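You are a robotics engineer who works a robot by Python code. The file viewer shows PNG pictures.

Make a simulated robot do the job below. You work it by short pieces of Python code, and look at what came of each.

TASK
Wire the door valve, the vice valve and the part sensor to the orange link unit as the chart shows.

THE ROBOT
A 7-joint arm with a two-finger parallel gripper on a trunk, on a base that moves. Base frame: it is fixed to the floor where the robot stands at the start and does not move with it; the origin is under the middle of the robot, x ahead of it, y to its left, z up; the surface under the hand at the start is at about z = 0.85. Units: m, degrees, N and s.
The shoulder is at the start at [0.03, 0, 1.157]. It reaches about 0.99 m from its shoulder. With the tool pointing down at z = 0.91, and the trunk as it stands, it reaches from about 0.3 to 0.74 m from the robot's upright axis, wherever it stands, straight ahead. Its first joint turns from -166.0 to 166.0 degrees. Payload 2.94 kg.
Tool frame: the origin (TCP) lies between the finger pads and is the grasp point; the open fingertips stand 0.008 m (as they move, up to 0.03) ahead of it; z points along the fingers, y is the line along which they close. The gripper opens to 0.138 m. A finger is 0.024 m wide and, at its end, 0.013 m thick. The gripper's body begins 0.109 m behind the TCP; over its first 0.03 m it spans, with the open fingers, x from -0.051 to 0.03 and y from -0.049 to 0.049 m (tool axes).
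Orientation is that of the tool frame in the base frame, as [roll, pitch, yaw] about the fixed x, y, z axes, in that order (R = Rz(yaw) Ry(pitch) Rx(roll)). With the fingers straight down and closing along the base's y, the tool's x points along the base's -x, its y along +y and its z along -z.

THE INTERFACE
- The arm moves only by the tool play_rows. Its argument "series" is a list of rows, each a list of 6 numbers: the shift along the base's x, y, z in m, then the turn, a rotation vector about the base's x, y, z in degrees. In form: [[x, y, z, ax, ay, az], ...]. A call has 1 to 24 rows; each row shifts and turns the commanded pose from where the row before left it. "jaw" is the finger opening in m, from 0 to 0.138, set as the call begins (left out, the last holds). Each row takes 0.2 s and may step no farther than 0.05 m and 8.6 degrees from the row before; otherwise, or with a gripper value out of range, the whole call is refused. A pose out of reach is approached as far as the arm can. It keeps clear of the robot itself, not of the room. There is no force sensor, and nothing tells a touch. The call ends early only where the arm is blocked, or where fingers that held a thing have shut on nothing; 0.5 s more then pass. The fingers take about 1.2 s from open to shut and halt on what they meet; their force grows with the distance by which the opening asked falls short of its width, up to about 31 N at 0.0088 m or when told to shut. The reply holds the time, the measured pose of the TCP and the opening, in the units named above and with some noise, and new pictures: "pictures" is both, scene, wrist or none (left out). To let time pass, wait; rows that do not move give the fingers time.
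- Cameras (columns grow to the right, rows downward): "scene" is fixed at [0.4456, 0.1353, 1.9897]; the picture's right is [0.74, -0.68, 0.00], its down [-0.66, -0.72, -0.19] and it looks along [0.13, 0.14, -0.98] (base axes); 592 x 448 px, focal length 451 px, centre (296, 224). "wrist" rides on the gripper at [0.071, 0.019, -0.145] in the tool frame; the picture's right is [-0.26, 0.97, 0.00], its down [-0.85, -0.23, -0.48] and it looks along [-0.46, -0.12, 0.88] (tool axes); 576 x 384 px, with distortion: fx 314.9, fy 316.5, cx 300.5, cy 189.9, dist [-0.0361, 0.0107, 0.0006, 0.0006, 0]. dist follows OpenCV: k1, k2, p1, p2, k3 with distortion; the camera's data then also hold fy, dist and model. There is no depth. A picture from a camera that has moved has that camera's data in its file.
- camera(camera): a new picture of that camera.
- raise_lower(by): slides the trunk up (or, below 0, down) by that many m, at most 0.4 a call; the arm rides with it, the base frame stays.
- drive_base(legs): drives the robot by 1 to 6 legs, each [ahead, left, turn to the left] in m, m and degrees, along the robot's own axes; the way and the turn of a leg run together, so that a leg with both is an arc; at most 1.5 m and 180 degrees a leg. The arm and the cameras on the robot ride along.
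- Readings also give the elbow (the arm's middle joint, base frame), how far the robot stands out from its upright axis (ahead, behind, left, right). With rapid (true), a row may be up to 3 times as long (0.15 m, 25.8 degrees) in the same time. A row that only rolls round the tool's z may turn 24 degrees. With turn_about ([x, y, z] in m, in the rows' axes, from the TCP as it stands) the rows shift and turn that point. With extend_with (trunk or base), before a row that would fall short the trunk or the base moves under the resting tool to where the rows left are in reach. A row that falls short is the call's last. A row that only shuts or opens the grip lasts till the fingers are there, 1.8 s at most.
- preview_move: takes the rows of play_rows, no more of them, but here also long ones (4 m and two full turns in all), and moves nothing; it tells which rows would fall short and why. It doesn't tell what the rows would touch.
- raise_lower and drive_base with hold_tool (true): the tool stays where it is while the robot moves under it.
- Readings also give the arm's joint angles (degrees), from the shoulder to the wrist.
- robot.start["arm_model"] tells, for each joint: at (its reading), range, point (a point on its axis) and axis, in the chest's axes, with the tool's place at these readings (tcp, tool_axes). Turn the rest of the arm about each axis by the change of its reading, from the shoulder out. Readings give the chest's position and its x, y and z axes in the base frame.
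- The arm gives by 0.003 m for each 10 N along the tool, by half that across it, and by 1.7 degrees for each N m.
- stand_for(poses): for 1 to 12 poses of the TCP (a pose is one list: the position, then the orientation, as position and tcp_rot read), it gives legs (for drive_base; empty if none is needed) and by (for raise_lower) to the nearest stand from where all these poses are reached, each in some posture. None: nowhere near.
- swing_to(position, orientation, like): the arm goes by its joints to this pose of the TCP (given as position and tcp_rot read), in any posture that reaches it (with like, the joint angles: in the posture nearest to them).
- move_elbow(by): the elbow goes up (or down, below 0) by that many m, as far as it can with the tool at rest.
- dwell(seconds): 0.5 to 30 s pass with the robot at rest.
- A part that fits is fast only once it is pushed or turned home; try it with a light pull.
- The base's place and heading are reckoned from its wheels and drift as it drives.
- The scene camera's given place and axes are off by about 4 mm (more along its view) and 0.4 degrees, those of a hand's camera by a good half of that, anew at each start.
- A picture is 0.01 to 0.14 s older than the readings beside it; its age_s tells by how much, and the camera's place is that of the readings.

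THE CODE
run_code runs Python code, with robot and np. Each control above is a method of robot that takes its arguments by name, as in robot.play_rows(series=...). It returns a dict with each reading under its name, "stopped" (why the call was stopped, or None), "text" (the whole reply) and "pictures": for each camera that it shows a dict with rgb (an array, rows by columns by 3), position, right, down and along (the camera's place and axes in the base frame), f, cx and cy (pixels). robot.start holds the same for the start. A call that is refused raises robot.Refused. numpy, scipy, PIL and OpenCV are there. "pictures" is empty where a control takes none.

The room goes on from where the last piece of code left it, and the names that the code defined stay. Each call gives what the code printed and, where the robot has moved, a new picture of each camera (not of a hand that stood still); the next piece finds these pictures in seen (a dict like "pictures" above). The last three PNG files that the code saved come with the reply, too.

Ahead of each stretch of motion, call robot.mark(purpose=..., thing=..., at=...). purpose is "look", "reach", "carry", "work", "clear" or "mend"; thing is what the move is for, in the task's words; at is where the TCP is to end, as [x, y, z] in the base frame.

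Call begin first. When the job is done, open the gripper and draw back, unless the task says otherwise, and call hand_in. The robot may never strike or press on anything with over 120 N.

Request:
begin()

```text
The code runs in /workdir/runs/start0.
time: 0.0
position: [0.4447, 0.1485, 1.1759]
tcp_rot: [179.9, 0.2, 180.0]
opening: 0.1379
joint angles: [-45.9, 10.8, -30.1, 95.4, 5.6, 75.2, 14.7]
elbow: [0.1102, 0.057, 1.5042]
trunk travel left (down, up): [-0.377, 0.077]
robot x, y, heading: [0.0007, -0.0008, -0.2]
stands out: [0.496, 0.283, 0.283, 0.283]
chest position: [-0.0006, 0.0015, 1.1575]
chest axes: [[1.0, 0.0, 0.0], [0.0, 1.0, 0.0], [0.0, 0.0, 1.0]]
at 0 s; pictures: scene, wrist
```

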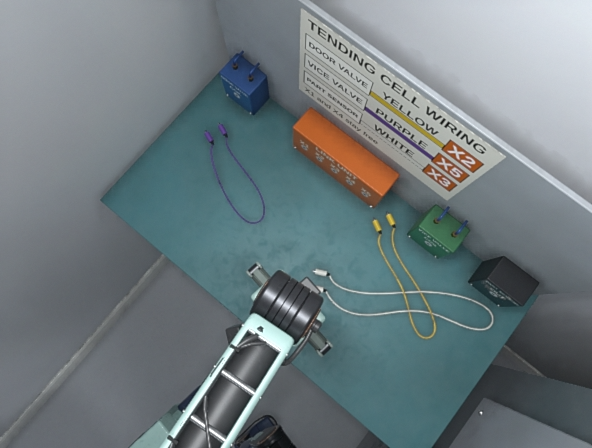

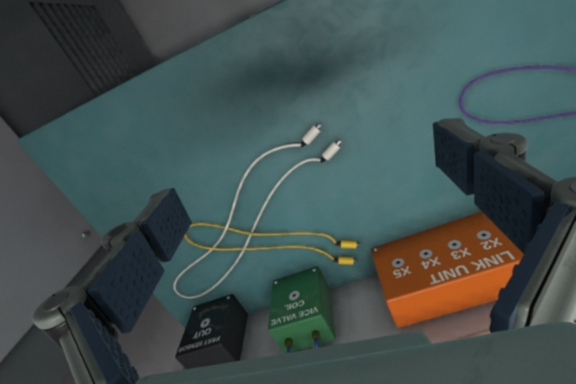

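```python
from PIL import Image
import cv2
print(robot.start.keys())
P=robot.start['pictures']
for k,v in P.items():
    print(k,{a:b for a,b in v.items() if a!='rgb'})
print(robot.start['arm_model'])
def up(img,box,s,name):
    x0,y0,x1,y1=box
    im=Image.fromarray(np.asarray(img).astype(np.uint8)).crop(box).resize(((x1-x0)*s,(y1-y0)*s),Image.BICUBIC)
    im.save(name)
up(P['scene']['rgb'],(280,0,520,230),5,'a.png')
up(P['scene']['rgb'],(190,40,310,240),6,'b.png')
up(P['wrist']['rgb'],(150,100,550,384),3,'c.png')
```

```text
dict_keys(['stopped', 'text', 'time', 'position', 'tcp_rot', 'opening', 'joint angles', 'elbow', 'trunk travel left (down, up)', 'robot x, y, heading', 'stands out', 'chest position', 'chest axes', 'pictures', 'arm_model'])
scene {'position': array([0.4456, 0.1353, 1.9897]), 'right': array([ 0.7359, -0.6771,  0.    ]), 'down': array([-0.6643, -0.722 , -0.1935]), 'along': array([ 0.131 ,  0.1424, -0.9811]), 'f': 451.3, 'cx': 296.0, 'cy': 224.0, 'age_s': 0.052}
wrist {'position': array([0.3731, 0.1687, 1.3225]), 'right': array([2.624e-01, 9.650e-01, 3.000e-04]), 'down': array([ 0.8484, -0.2308,  0.4764]), 'along': array([ 0.4597, -0.1248, -0.8792]), 'f': 314.9, 'cx': 300.5, 'cy': 189.9, 'fy': 316.5, 'dist': array([-0.0361,  0.0107,  0.0006,  0.0006,  0.    ]), 'model': 'radial', 'age_s': 0.038}
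{'at': [-45.86, 10.84, -30.14, 95.4, 5.6, 75.21, 14.74], 'range': [[-164.0, 164.0], [-84.0, 118.0], [-147.0, 147.0], [2.0, 147.0], [-164.0, 164.0], [-115.0, 115.0], [-172.0, 172.0]], 'point': [[0.03, 0.0, -0.14], [0.03, 0.0, 0.0], [0.0442, 0.0146, 0.1061], [0.1097, 0.0575, 0.348], [0.222, 0.0905, 0.3525], [0.4446, 0.149, 0.2919], [0.4446, 0.1491, 0.2219]], 'axis': [[0.0, 0.0, -1.0], [-0.7177, 0.6964, 0.0], [0.131, 0.135, 0.9822], [-0.2773, 0.9561, -0.0944], [0.9353, 0.2461, -0.2543], [-0.2545, 0.9671, -0.0001], [0.0009, 0.0001, -1.0]], 'slides': [False, False, False, False, False, False, False], 'tcp': [0.4448, 0.1491, 0.0199], 'tool_axes': [[-1.0, -0.0001, -0.0009], [-0.0001, 1.0, 0.0001], [0.0009, 0.0001, -1.0]]}
at 0 s; pictures: a.png, b.png, c.png
```

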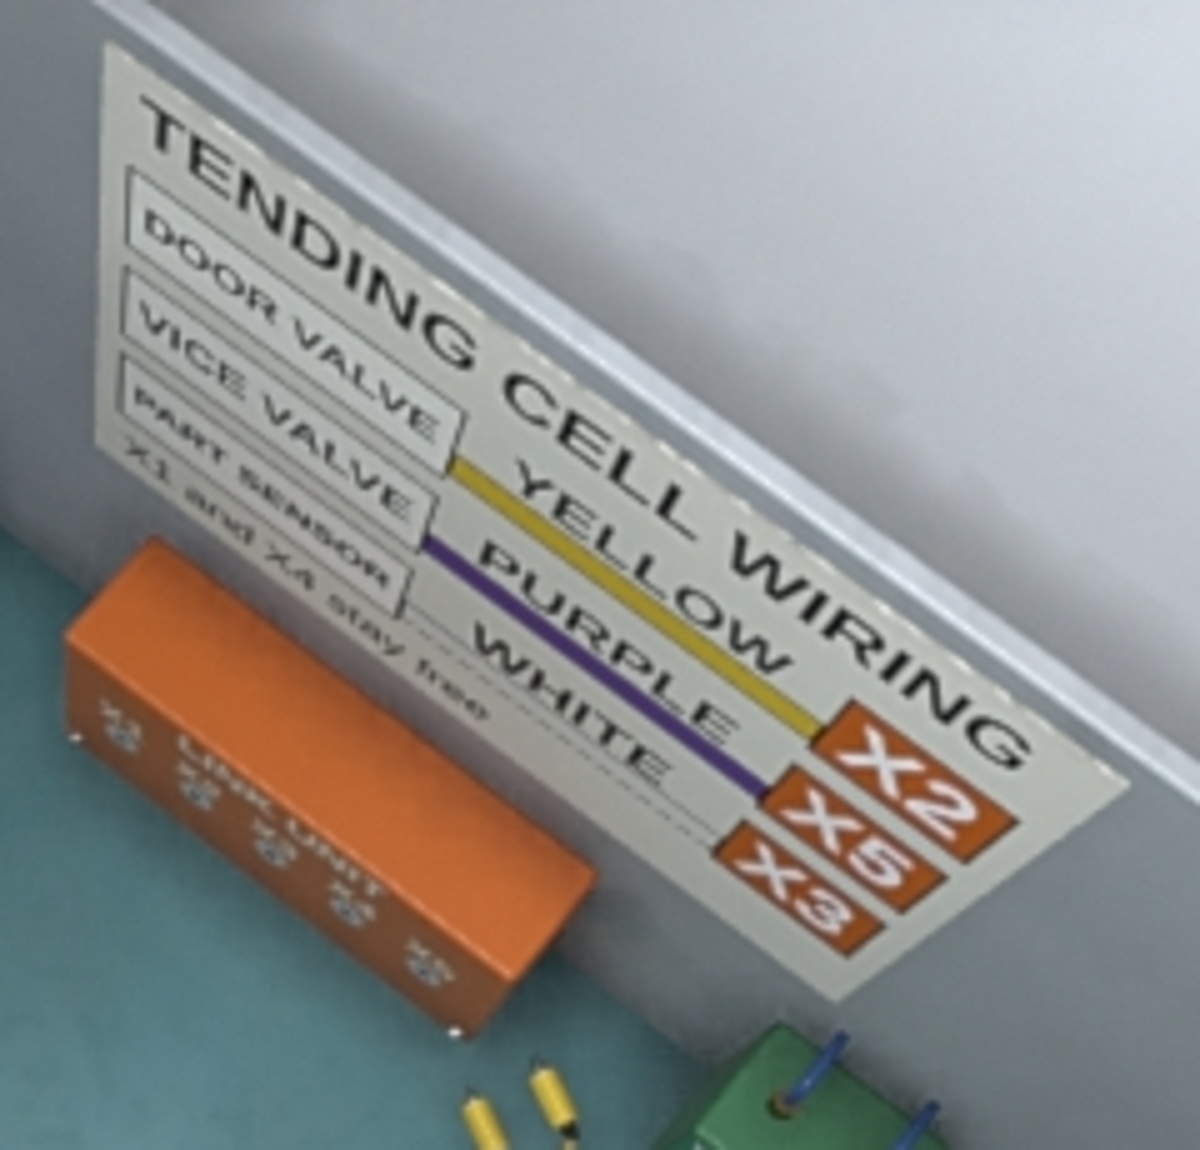

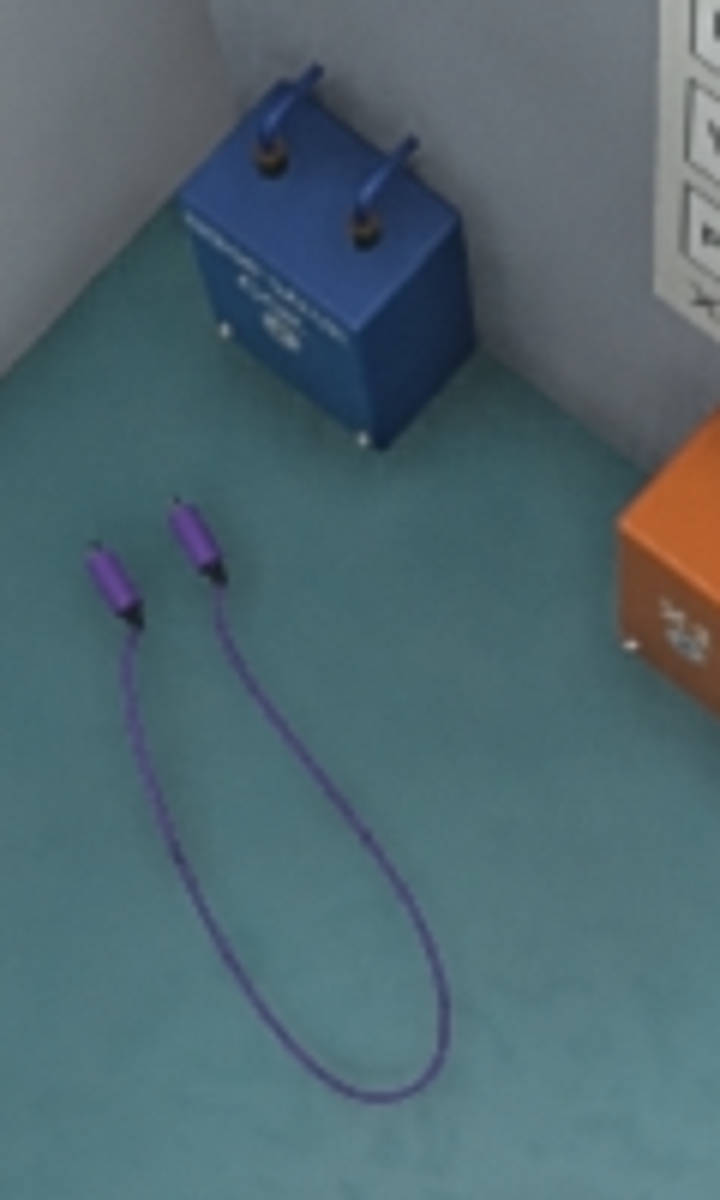

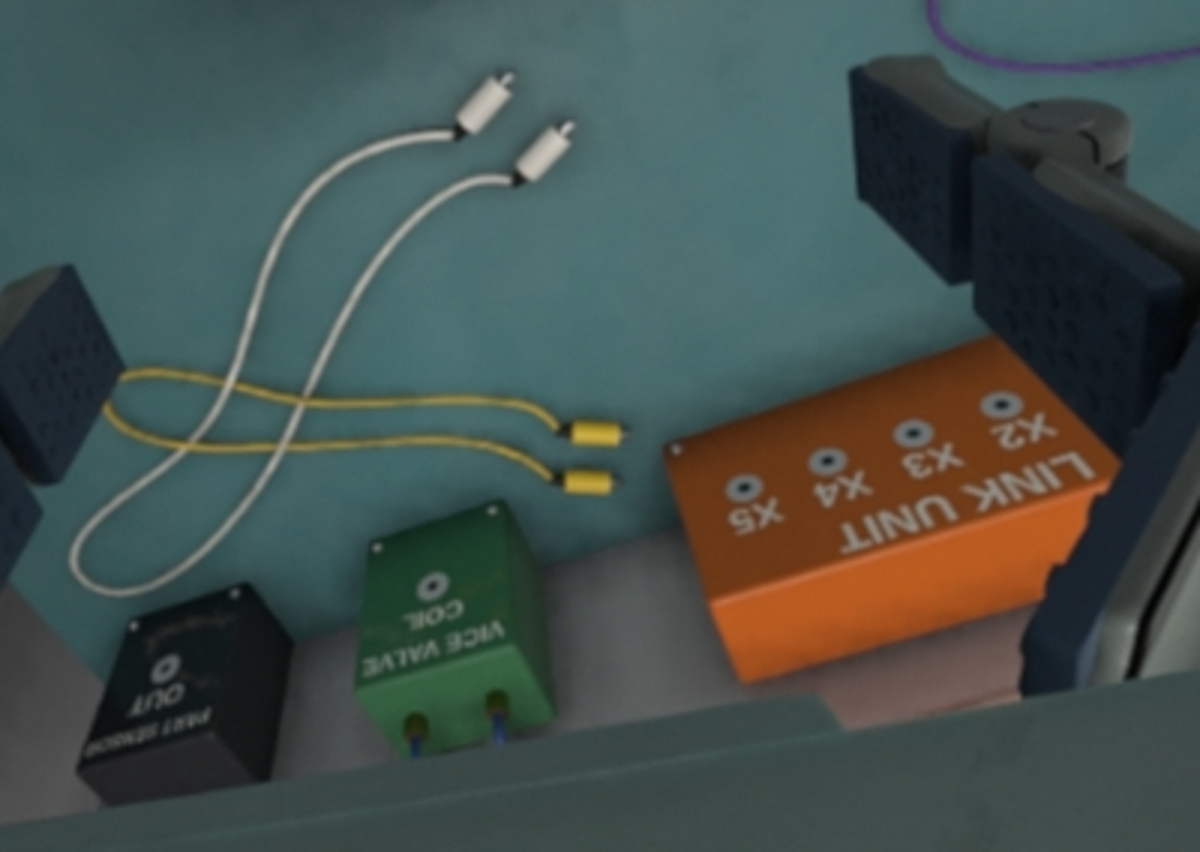

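```python
from scipy.spatial.transform import Rotation as Rot
def snap(cam,n=6):
    ps=[robot.camera(camera=cam)['pictures'][cam] for i in range(n)]
    c=dict(ps[-1]); c['rgb']=np.mean([p['rgb'].astype(float) for p in ps],0)
    for k in ['position','right','down','along']: c[k]=np.mean([p[k] for p in ps],0)
    return c
def Rc(c): return np.array([c['right'],c['down'],c['along']]).T
def Kc(c): return np.array([[c['f'],0,c['cx']],[0,c.get('fy',c['f']),c['cy']],[0,0,1]])
def Dc(c): return np.array(c.get('dist',np.zeros(5)),float)
def ray(c,uv):
    n=cv2.undistortPoints(np.array([[uv]],float),Kc(c),Dc(c))[0,0]
    d=Rc(c)@np.array([n[0],n[1],1]); return np.array(c['position']),d/np.linalg.norm(d)
def onz(c,uv,z):
    o,d=ray(c,uv); return o+d*(z-o[2])/d[2]
def proj(c,p):
    q=(np.atleast_2d(p)-c['position'])@Rc(c)
    uv,_=cv2.projectPoints(q.astype(float),np.zeros(3),np.zeros(3),Kc(c),Dc(c)); return uv[:,0].squeeze()
def tri(obs):
    A=np.zeros((3,3));b=np.zeros(3);rs=[ray(c,uv) for c,uv in obs]
    for o,d in rs:
        M=np.eye(3)-np.outer(d,d);A+=M;b+=M@o
    p=np.linalg.solve(A,b)
    return p,[round(float(np.linalg.norm(np.cross(p-o,d))),4) for o,d in rs]
def upg(img,box,s,name,step=10,gain=1):
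    x0,y0,x1,y1=box
    a=np.clip(np.asarray(img,float)[y0:y1,x0:x1]*gain,0,255).astype(np.uint8)
    a=cv2.resize(a,None,fx=s,fy=s,interpolation=cv2.INTER_CUBIC)
    for x in range((x0//step+1)*step,x1,step):
        X=int((x-x0+.5)*s); cv2.line(a,(X,0),(X,8),(255,255,0),1); cv2.putText(a,str(x),(X-12,20),0,.38,(255,255,0),1)
    for y in range((y0//step+1)*step,y1,step):
        Y=int((y-y0+.5)*s); cv2.line(a,(0,Y),(8,Y),(255,255,0),1); cv2.putText(a,str(y),(10,Y+4),0,.38,(255,255,0),1)
    for x in range((x0//step+1)*step,x1,step):
      for y in range((y0//step+1)*step,y1,step):
        cv2.circle(a,(int((x-x0+.5)*s),int((y-y0+.5)*s)),1,(255,0,0),-1)
    Image.fromarray(a).save(name)
S0=snap('scene');W0=snap('wrist')
upg(S0['rgb'],(280,100,420,250),8,'a.png')
upg(S0['rgb'],(400,190,550,320),8,'b.png',gain=1.5)
upg(W0['rgb'],(360,200,520,340),8,'c.png')
```

```text
at 0 s; pictures: a.png, b.png, c.png
```

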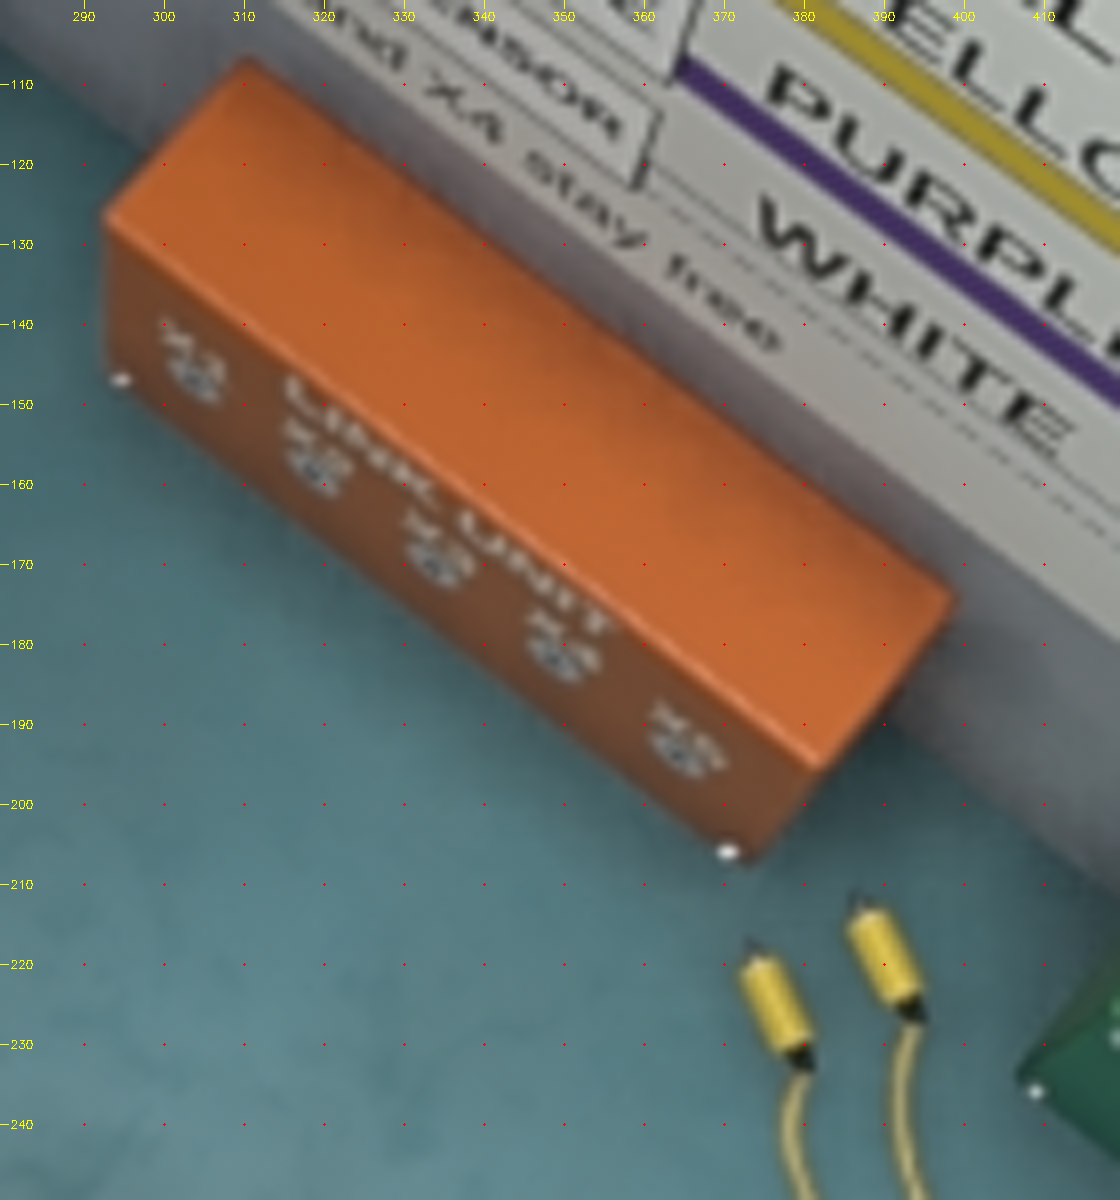

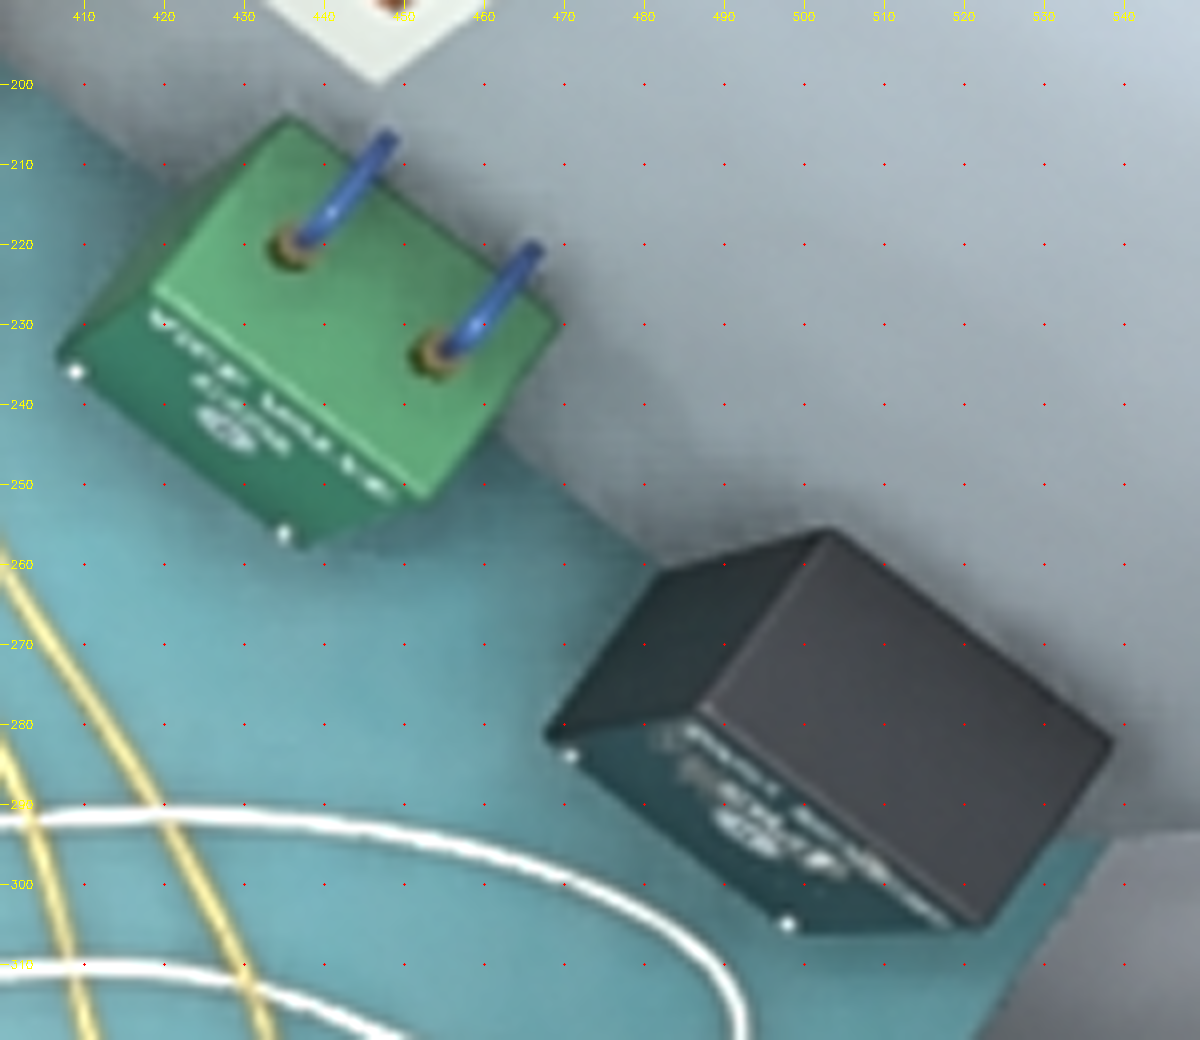

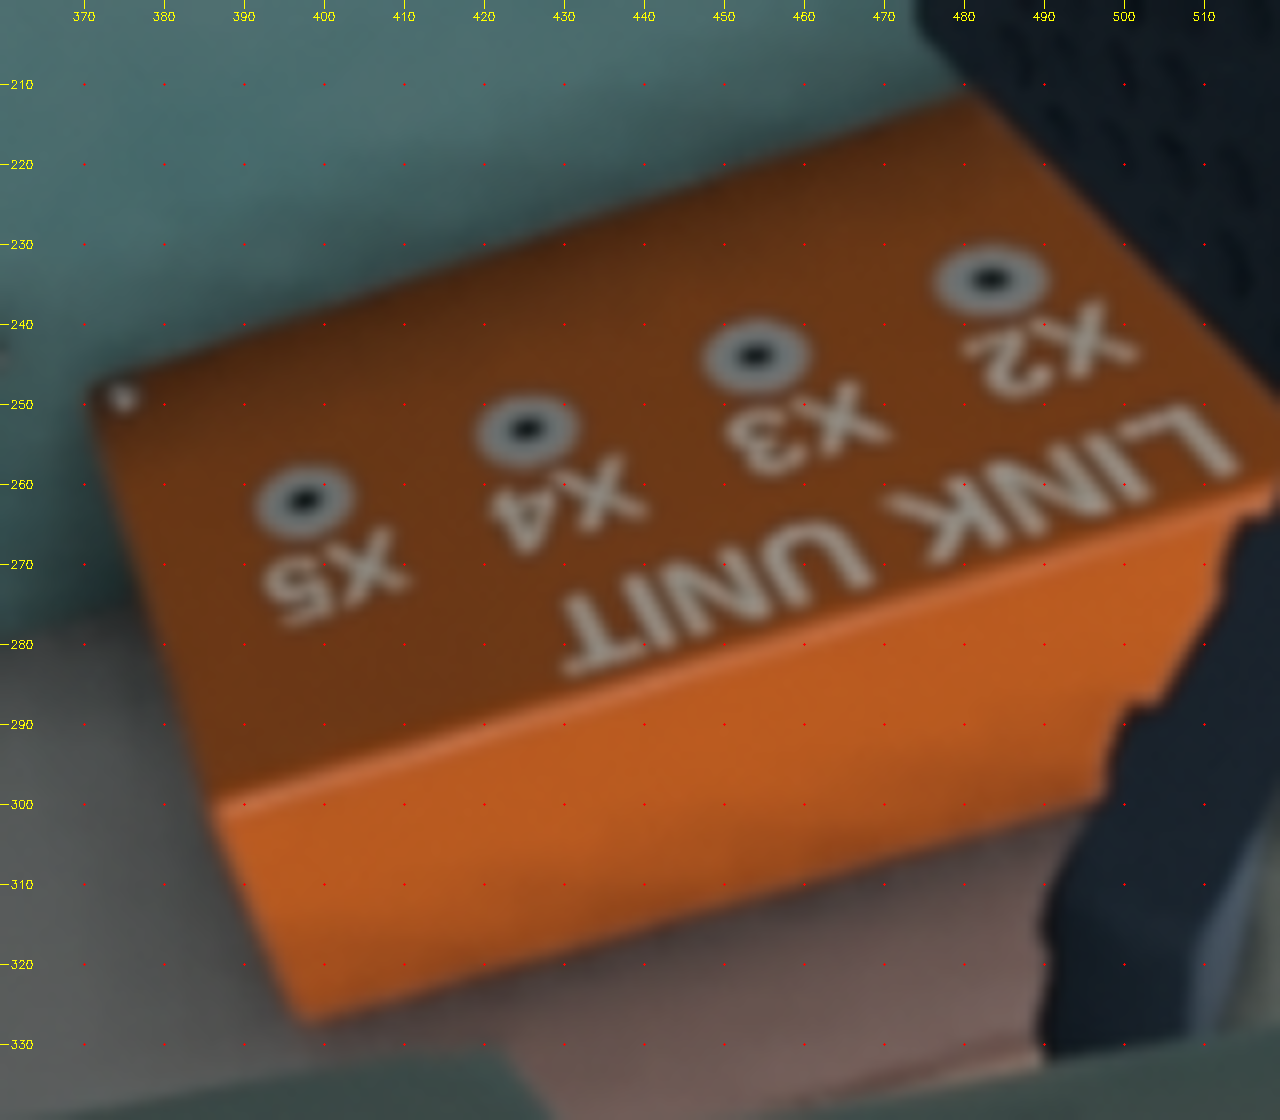

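```python
upg(S0['rgb'],(390,275,450,345),16,'a.png')
upg(W0['rgb'],(165,200,345,375),7,'b.png')
upg(W0['rgb'],(285,110,375,275),8,'c.png')
```

```text
at 0 s; pictures: a.png, b.png, c.png
```

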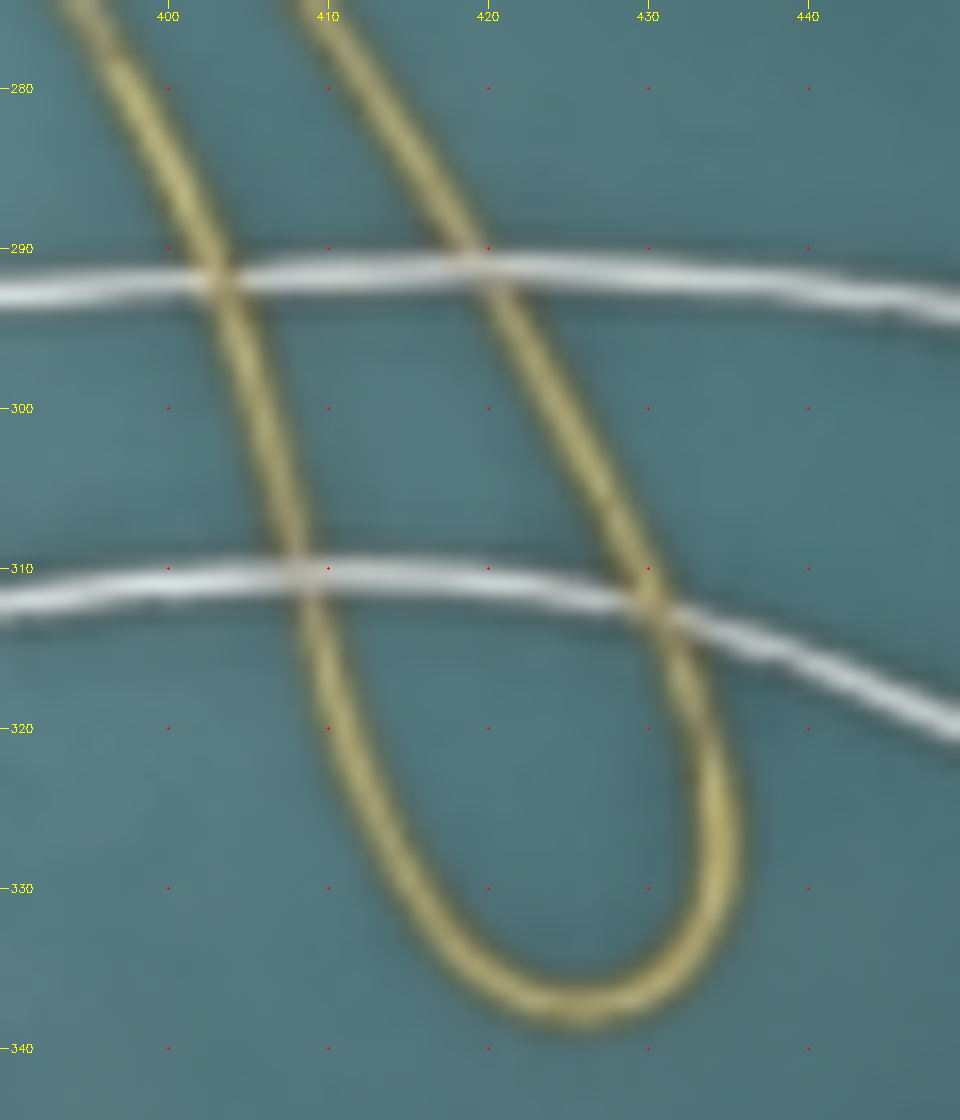

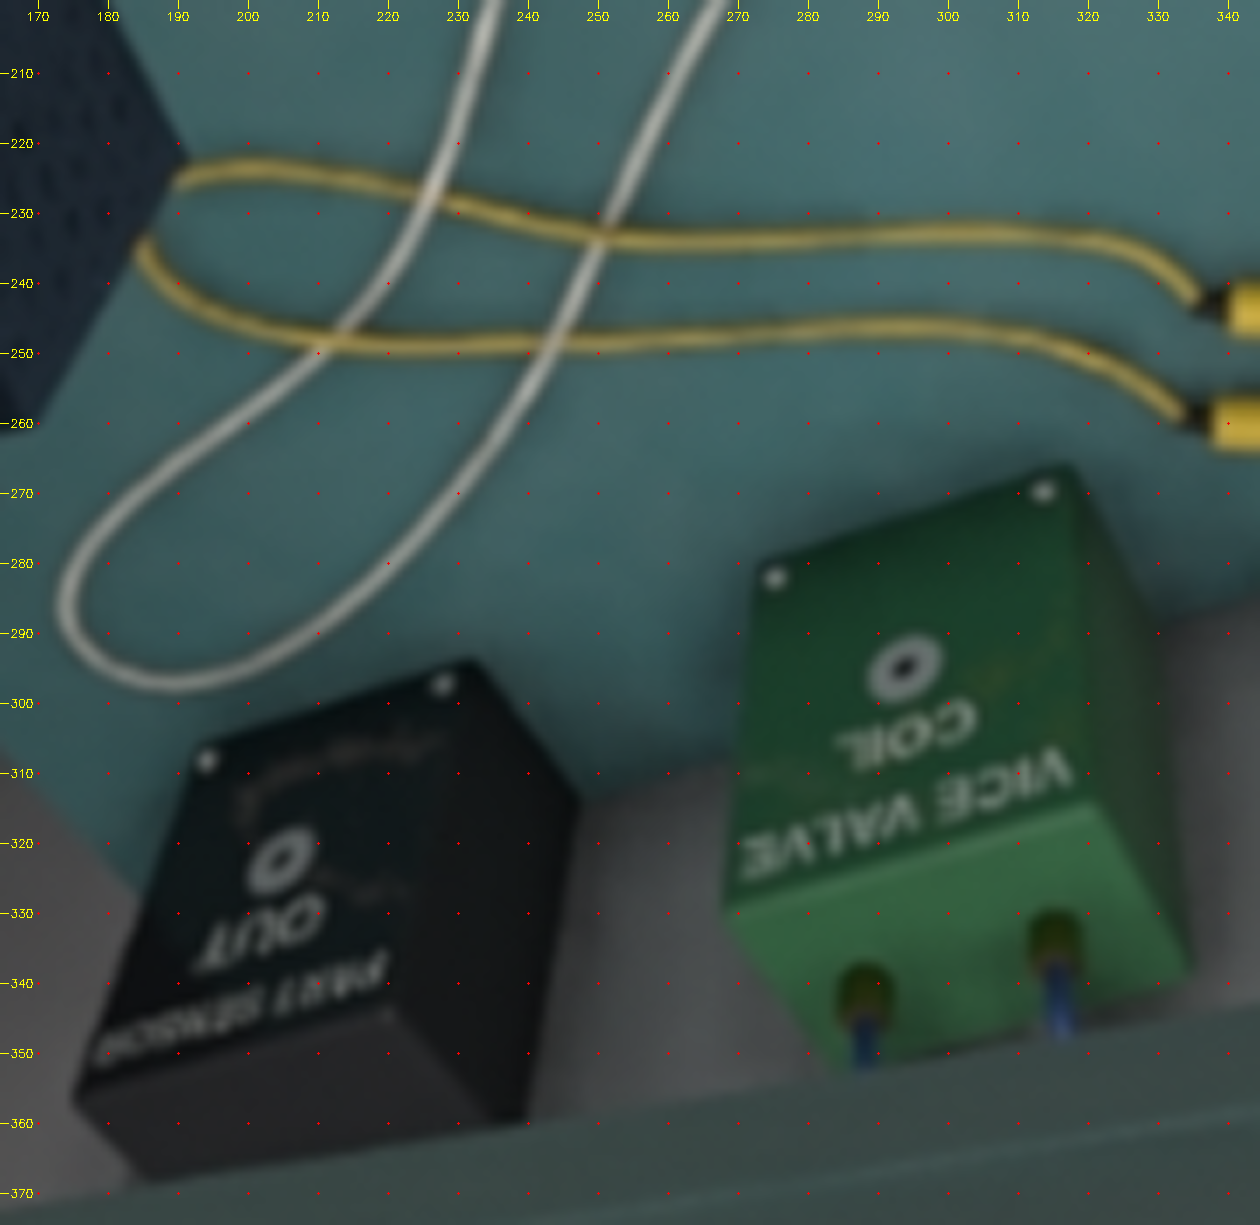

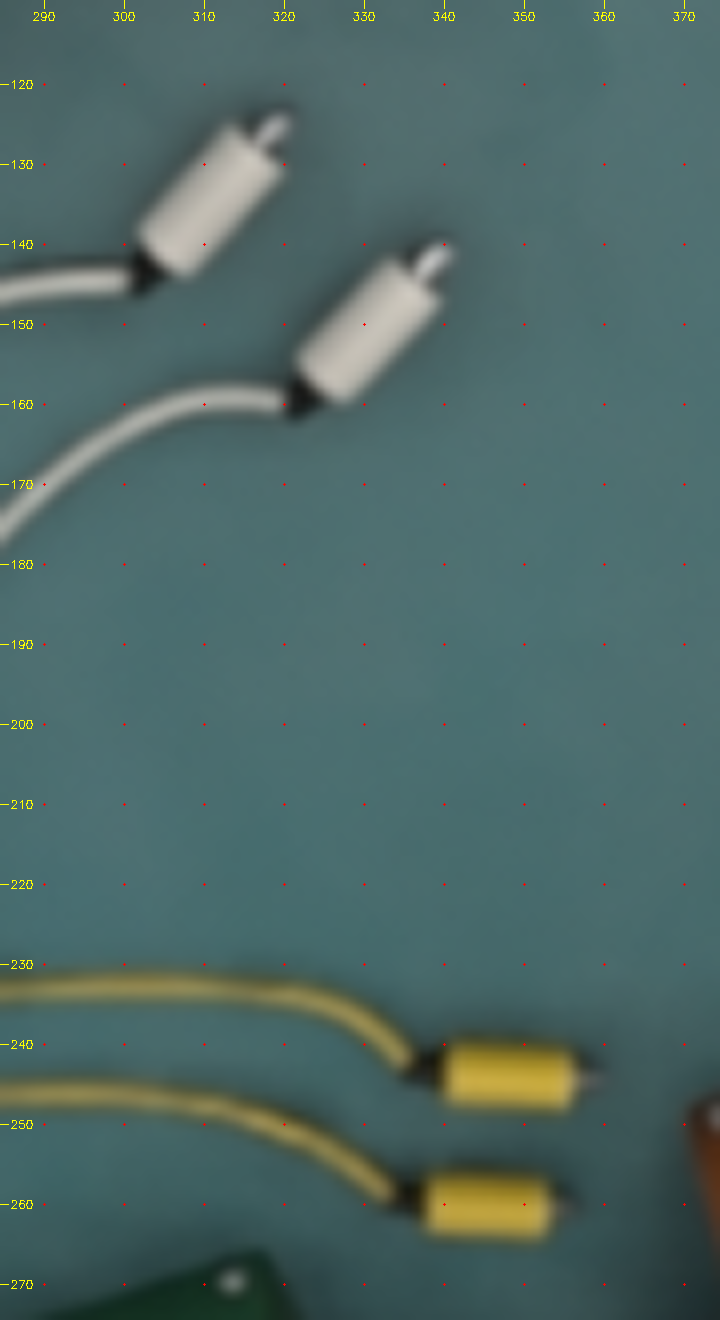

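```python
pairs={'X2':((318.6,158.7),(483.4,234.4)),'X3':((333.6,170.3),(454,243.9)),'X4':((348.8,182.2),(425.4,253.1)),'X5':((364.2,194.1),(397.6,262)),
'Lscrew':((370.5,206),(375,249.2)),'Ltop':((381.8,195.4),(386.3,301)),'Ltopb':((399,174.3),(397.5,327.5)),
'V':((427.8,243.3),(293.8,295)),'Vs1':((408.9,235.9),(313.7,269.8)),'Vs2':((435,256.1),(275.3,282.1)),
'S':((493,294),(204.7,322.5)),'Ss1':((470.8,283.9),(227.8,297.3)),'Ss2':((497.9,304.9),(194.1,308.1)),
'Y1':((376.5,225),(348,244.1)),'Y2':((390.1,219),(345.4,260.2))}
for k,(a,b) in pairs.items():
    p,e=tri([(S0,a),(W0,b)]);print(k,p.round(4),e)
upg(S0['rgb'],(195,45,275,155),10,'a.png',gain=1.5)
upg(S0['rgb'],(295,255,345,305),16,'b.png')
```

```text
X2 [0.7441 0.3757 0.9123] [0.0003, 0.0003]
X3 [0.7508 0.3283 0.9125] [0.0003, 0.0003]
X4 [0.7571 0.2806 0.9131] [0.0001, 0.0001]
X5 [0.7638 0.2331 0.9131] [0.0, 0.0]
Lscrew [0.768  0.2039 0.8648] [0.0, 0.0]
Ltop [0.7712 0.1968 0.982 ] [0.0003, 0.0003]
Ltopb [0.836  0.206  0.9827] [0.0, 0.0]
V [0.7911 0.042  0.9136] [0.0005, 0.0005]
Vs1 [0.7843 0.083  0.8672] [0.0001, 0.0001]
Vs2 [0.796  0.0026 0.8666] [0.0001, 0.0001]
S [ 0.8183 -0.146   0.9126] [0.0013, 0.0013]
Ss1 [ 0.8123 -0.1051  0.8647] [0.0007, 0.0007]
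Ss2 [ 0.8237 -0.1853  0.8649] [0.0006, 0.0006]
Y1 [0.7451 0.1581 0.8625] [0.0002, 0.0002]
Y2 [0.7818 0.1459 0.8619] [0.0, 0.0]
at 0 s; pictures: a.png, b.png
```

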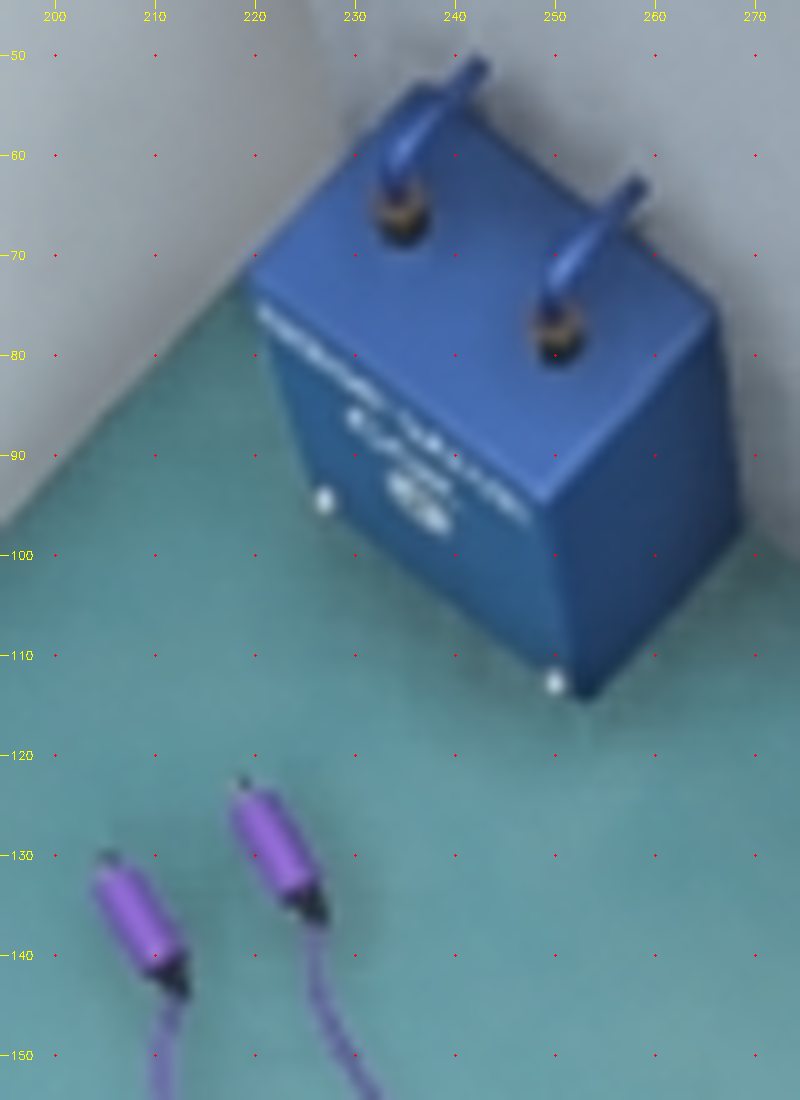

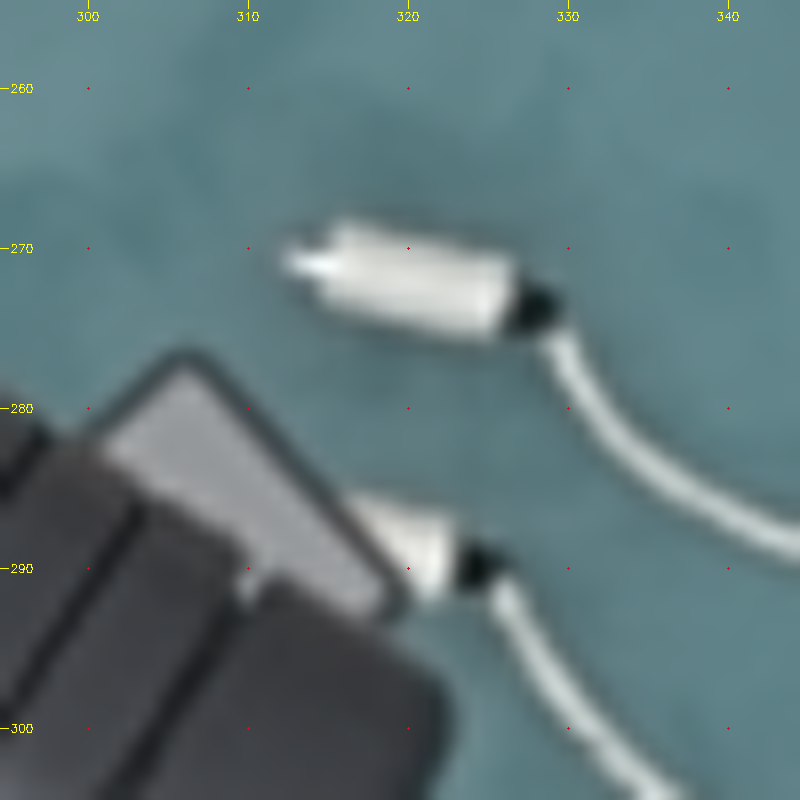

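```python
print('D',onz(S0,(236.4,94.7),.912), onz(S0,(227,94.5),.865),onz(S0,(250,112.6),.865))
zp=.861
def plug(c,a,b,z=zp):
    A=onz(c,a,z);B=onz(c,b,z);d=B-A
    return ((A+B)/2).round(4),round(np.linalg.norm(d),4),round(np.degrees(np.arctan2(d[1],d[0])),1)
print('P1',plug(S0,(210.7,141),(205.9,131.5)));print('P2',plug(S0,(224.4,133.6),(219.6,124.2)))
print('Y1',plug(W0,(340,243.8),(356.1,244.5)));print('Y2',plug(W0,(337.7,259.8),(353.3,260.5)))
print('W1',plug(W0,(304.7,141.3),(316.7,127.8)));print('W2',plug(W0,(324.4,157.5),(336.6,144.4)),plug(S0,(326.3,273.2),(315,270.8)))
print('pin',plug(W0,(336.6,144.4),(340,140.6)),'width',plug(W0,(333.4,141.7),(339.9,147)))
for u in [(100,200),(218,72),(538,294),(437,447)]: print(onz(S0,u,.855))
def L(pts): 
    q=np.array([onz(S0,p,.857) for p in pts]);return np.linalg.norm(np.diff(q,axis=0),axis=1).sum()
print('purple',L([(212,145),(211,157),(219,182),(232,207),(245,220),(255,223),(263,216),(263,200),(253,182),(238,163),(227,147),(226,137)]))
print('yellow',L([(380,233),(378,242),(385,260),(397,280),(404,294),(409,313),(415,330),(426,337),(434,330),(431,313),(420,291),(408,272),(396,255),(392,238),(394,227)]))
print('white',L([(329,275),(335,284),(355,291),(380,294),(420,291),(460,297),(485,307),(493,320),(487,329),(470,328),(445,319),(410,310),(375,315),(350,312),(333,303),(326,291)]))
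# wall top
for u in [(298,0),(592,207)]:
    o,d=ray(S0,u); n=np.array([np.cos(.141),np.sin(.141),0]); t=((np.array([.84,.206,0])-o)@n)/(d@n); print(o+t*d)
upg(S0['rgb'],(0,0,592,448),2,'a.png',step=50,gain=1.3)
upg(W0['rgb'],(0,0,576,384),2,'b.png',step=50,gain=1.3)
```

```text
D [0.70655544 0.64602909 0.912     ] [0.69969361 0.6858781  0.865     ] [0.71066951 0.60482341 0.865     ]
P1 (array([0.5858, 0.631 , 0.861 ]), np.float64(0.03), np.float64(74.6))
P2 (array([0.626 , 0.6221, 0.861 ]), np.float64(0.0299), np.float64(74.5))
Y1 (array([0.7464, 0.158 , 0.861 ]), np.float64(0.0298), np.float64(71.6))
Y2 (array([0.7825, 0.146 , 0.861 ]), np.float64(0.0298), np.float64(71.3))
W1 (array([0.5264, 0.1431, 0.861 ]), np.float64(0.0279), np.float64(124.7))
W2 (array([0.5603, 0.1664, 0.861 ]), np.float64(0.0283), np.float64(125.0)) (array([0.5589, 0.1676, 0.861 ]), np.float64(0.0288), np.float64(125.4))
pin (array([0.5498, 0.1812, 0.861 ]), np.float64(0.0079), np.float64(126.2)) width (array([0.5521, 0.1781, 0.861 ]), np.float64(0.0136), np.float64(35.5))
[0.26644968 0.69032601 0.855     ]
[0.72750194 0.75794599 0.855     ]
[ 0.91982316 -0.23802949  0.855     ]
[ 0.48002787 -0.31354449  0.855     ]
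purple 0.5293707088947577
yellow 0.5945562749050122
white 0.8913044643842433
[0.79658851 0.51183987 1.32018122]
[ 0.87631088 -0.04981507  1.33299258]
at 0 s; pictures: a.png, b.png
```

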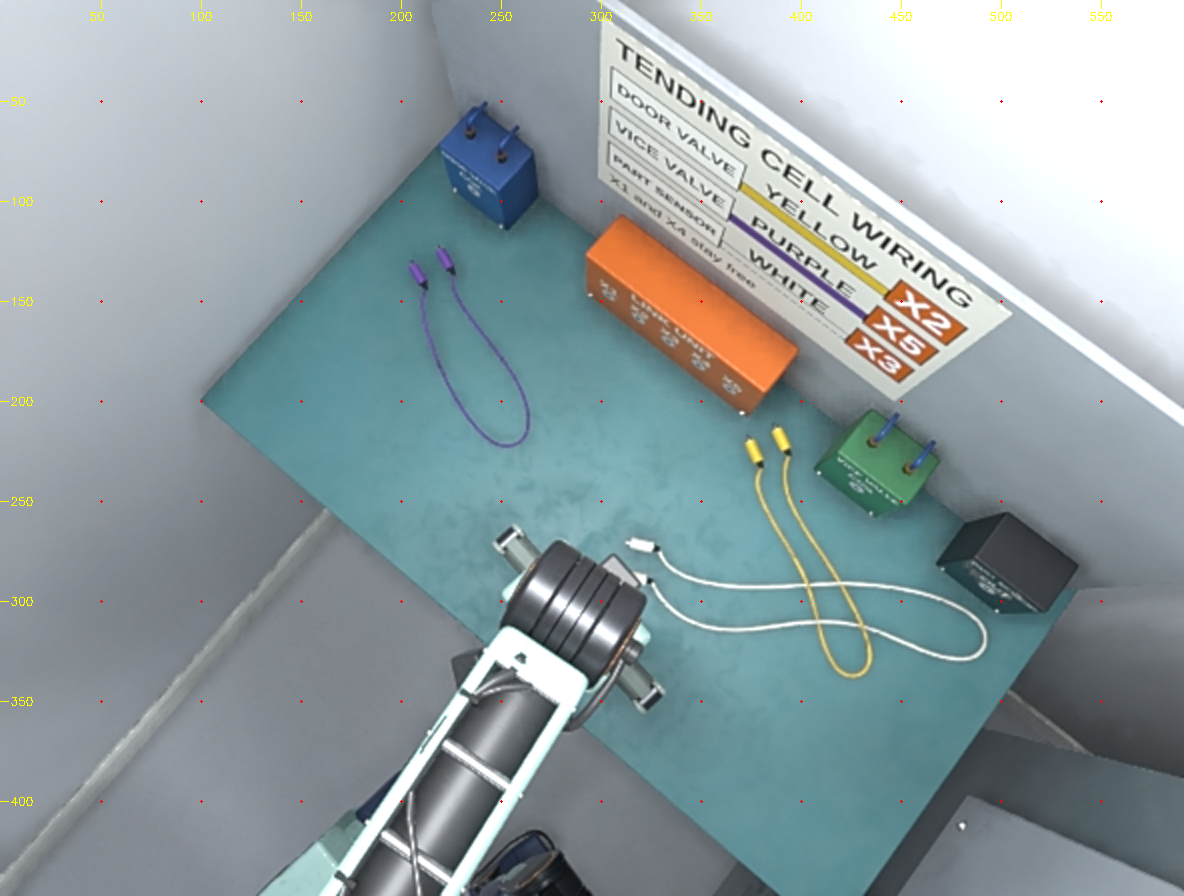

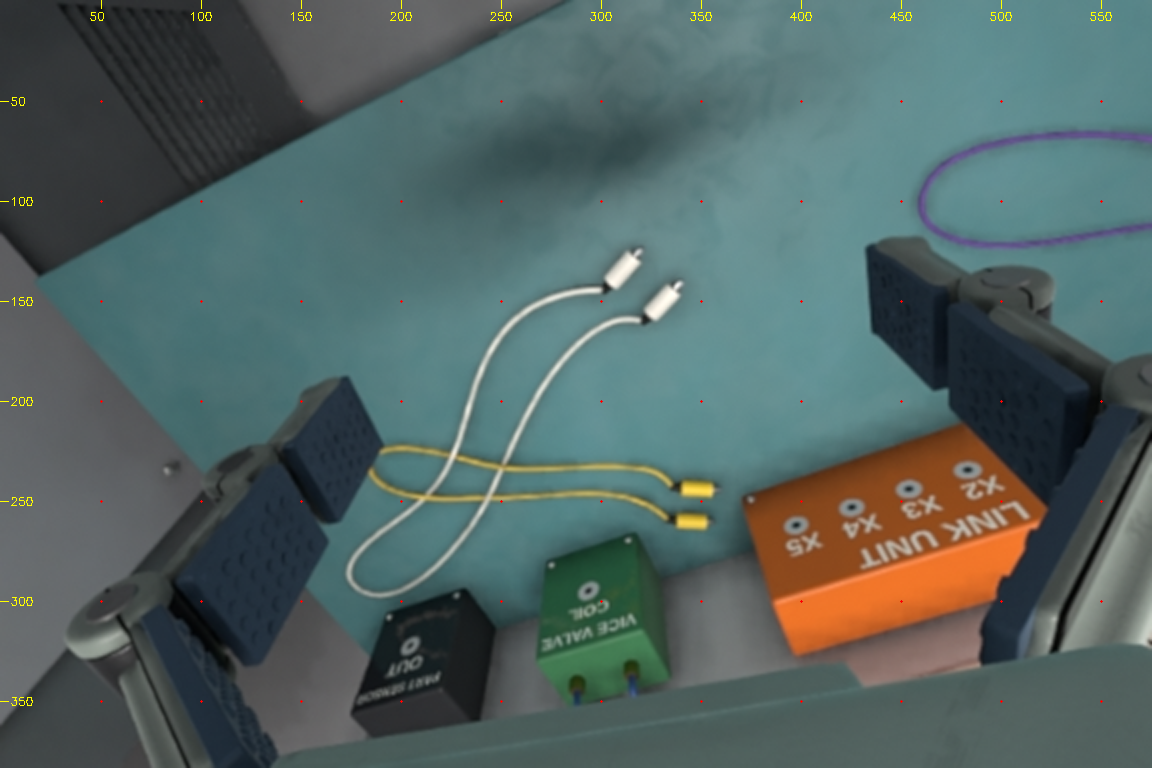

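```python
A0=np.radians(8.1); N=np.array([np.cos(A0),np.sin(A0),0]); Lf=np.array([-np.sin(A0),np.cos(A0),0]); Z=np.array([0,0,1.])
def nl(p): return np.array([p@N,p@Lf,p[2]]).round(4)
def xyz(n,l,z): return n*N+l*Lf+z*Z
print('front edge',nl(onz(W0,(20,137),.855)),nl(onz(W0,(285,0),.855)),nl(onz(S0,(100,200),.855)))
print('left wall foot',nl(onz(S0,(163,261),0)),nl(onz(S0,(5,443),0)))
print('back wall foot',[nl(onz(S0,u,.855)) for u in [(283,108),(400,198),(470,250),(274,101)]])
print('hose',[nl(tri(o)[0]) for o in [[(S0,(436,220.5)),(W0,(315.5,336))],[(S0,(454,234)),(W0,(288,343))]]])
for u in [(448,206),(466.5,220)]:
    o,d=ray(S0,u); print(nl(o+d*(.86-o@N)/(d@N)))
rs=[robot.camera(camera='wrist') for i in range(20)]
print(rs[0].keys(), rs[-1].get('time'))
print(np.std([r['pictures']['wrist']['position'] for r in rs],0),np.std([r['pictures']['wrist']['along'] for r in rs],0))
print(rs[0]['text'])
upg(S0['rgb'],(220,245,350,375),8,'a.png')
```

```text
front edge [ 0.3626 -0.3561  0.855 ] [0.3639 0.1054 0.855 ] [0.3611 0.6459 0.855 ]
left wall foot [0.2624 0.6693 0.    ] [-0.7003  0.6638  0.    ]
back wall foot [array([0.8583, 0.4421, 0.855 ]), array([0.8573, 0.0477, 0.855 ]), array([ 0.8606, -0.1709,  0.855 ]), array([0.8585, 0.474 , 0.855 ])]
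hose [array([ 0.8223, -0.0442,  0.9828]), array([ 0.8236, -0.0945,  0.9806])]
[ 0.86   -0.0441  1.0003]
[ 0.86   -0.0949  1.0002]
dict_keys(['stopped', 'text', 'taken', 'pictures']) None
[0.00000000e+00 2.77555756e-17 4.44089210e-16] [1.11022302e-16 0.00000000e+00 3.33066907e-16]
taken
at 0 s; pictures: a.png
```

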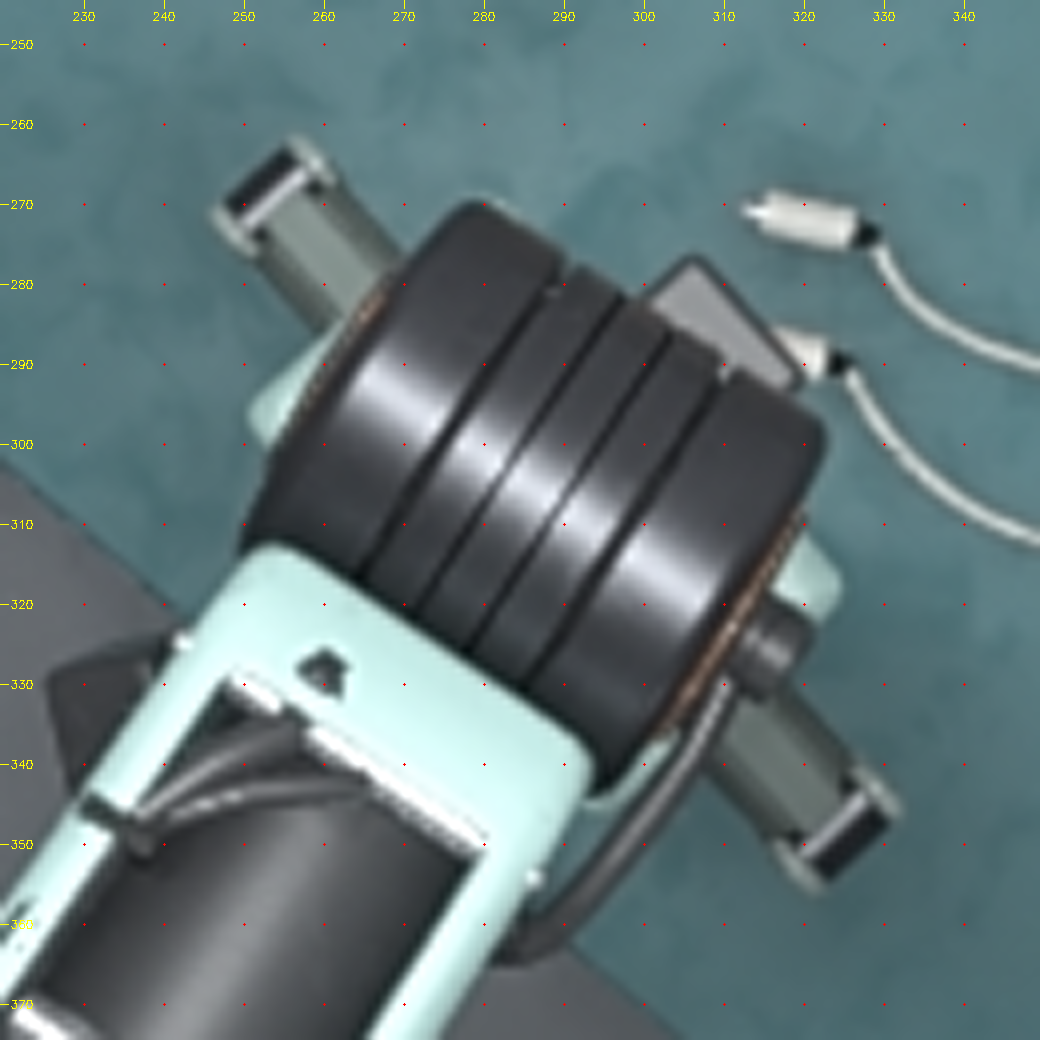

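```python
st=robot.start
def Rt(r): return Rot.from_euler('xyz',r['tcp_rot'],degrees=True).as_matrix()
R0=Rt(st);p0=np.array(st['position'])
for c in [st['pictures']['wrist'],W0,rs[0]['pictures']['wrist'],robot.camera(camera='wrist')['pictures']['wrist']]:
    print(c['position'],c['along'],R0.T@(c['position']-p0)); 
print(R0.T@Rc(W0))
CT=dict(W0); CT['position']=R0.T@(W0['position']-p0)
for k in ['right','down','along']: CT[k]=R0.T@W0[k]
def ony(c,uv,y):
    o,d=ray(c,uv); return o+d*(y-o[1])/d[1]
for u in [(433.5,123),(435.5,165),(467,194),(474,143),(474.5,203),(478,152)]: print(ony(CT,u,.069).round(4))
for u in [(173,188),(191.5,221),(168,261),(141,224)]: print(ony(CT,u,-.069).round(4))
def Rtool(head,tilt):
    # head: plug direction (deg, base), tilt: tool z leans toward plug direction
    return (Rot.from_euler('z',head,degrees=True)*Rot.from_euler('y',-tilt,degrees=True)).as_matrix()@np.diag([-1.,1,-1])
def pose(p,R): return list(map(float,p))+list(map(float,Rot.from_matrix(R).as_euler('xyz',degrees=True)))
print(Rtool(0,20))
def tp(pc,head,tilt): 
    R=Rtool(head,tilt); return pose(pc-R[:,2]*.022,R)
ps={'Y1':tp(np.array([.746,.158,.862]),71.5,18),'Y2':tp(np.array([.782,.146,.862]),71.5,8),'X2':tp(xyz(.775,.267,.912),8.1,18),'D':tp(xyz(.775,.54,.912),8.1,8),
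'P1':tp(np.array([.586,.631,.862]),74.5,20),'V':tp(xyz(.775,-.07,.912),8.1,20),'S':tp(xyz(.775,-.26,.912),8.1,20),'W':tp(np.array([.56,.167,.862]),125,20)}
for ks in [['Y1'],['X2'],['Y2'],['Y1','Y2','X2'],['D'],['D','P1','V','W'],['S']]:
    r=robot.stand_for(poses=[ps[k] for k in ks]);print(ks,r['text'])
upg(W0['rgb'],(420,105,560,260),7,'a.png',gain=1.6)
upg(W0['rgb'],(80,175,200,340),7,'b.png',gain=1.6)
```

```text
[0.3731 0.1687 1.3225] [ 0.4597 -0.1248 -0.8792] [ 0.07108783  0.02045627 -0.14681356]
[0.3731 0.1687 1.3225] [ 0.4597 -0.1248 -0.8792] [ 0.07108783  0.02045627 -0.14681356]
[0.3731 0.1687 1.3225] [ 0.4597 -0.1248 -0.8792] [ 0.07108783  0.02045627 -0.14681356]
[0.3731 0.1687 1.3225] [ 0.4597 -0.1248 -0.8792] [ 0.07108783  0.02045627 -0.14681356]
[[-0.26239945 -0.85005778 -0.45662822]
 [ 0.96499746 -0.22997335 -0.12633709]
 [ 0.00230019 -0.47383773  0.88058014]]
[ 0.0147  0.069  -0.0036]
[-0.0081  0.069  -0.002 ]
[-0.0055  0.069  -0.0365]
[ 0.0193  0.069  -0.0429]
[-0.0059  0.069  -0.0428]
[ 0.017   0.069  -0.0457]
[ 0.0116 -0.069   0.0055]
[-0.0118 -0.069   0.0069]
[-0.0107 -0.069  -0.0293]
[ 0.0136 -0.069  -0.032 ]
[[-0.93969262  0.          0.34202014]
 [ 0.          1.          0.        ]
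 [-0.34202014  0.         -0.93969262]]
['Y1'] legs: [[0.15, 0.0, 0.0]]
by: 0.0
['X2'] legs: [[0.15, 0.075, 0.0]]
by: 0.0
['Y2'] legs: [[0.225, 0.0, 0.0]]
by: 0.0
['Y1', 'Y2', 'X2'] legs: [[0.225, 0.0, 0.0]]
by: 0.0
['D'] legs: [[0.15, 0.3, 0.0]]
by: 0.0
['D', 'P1', 'V', 'W'] legs: [[0.15, 0.3, 0.0]]
by: 0.0
['S'] legs: [[0.15, 0.0, 0.0]]
by: 0.0
at 0 s; pictures: scene, wrist, a.png, b.png
```

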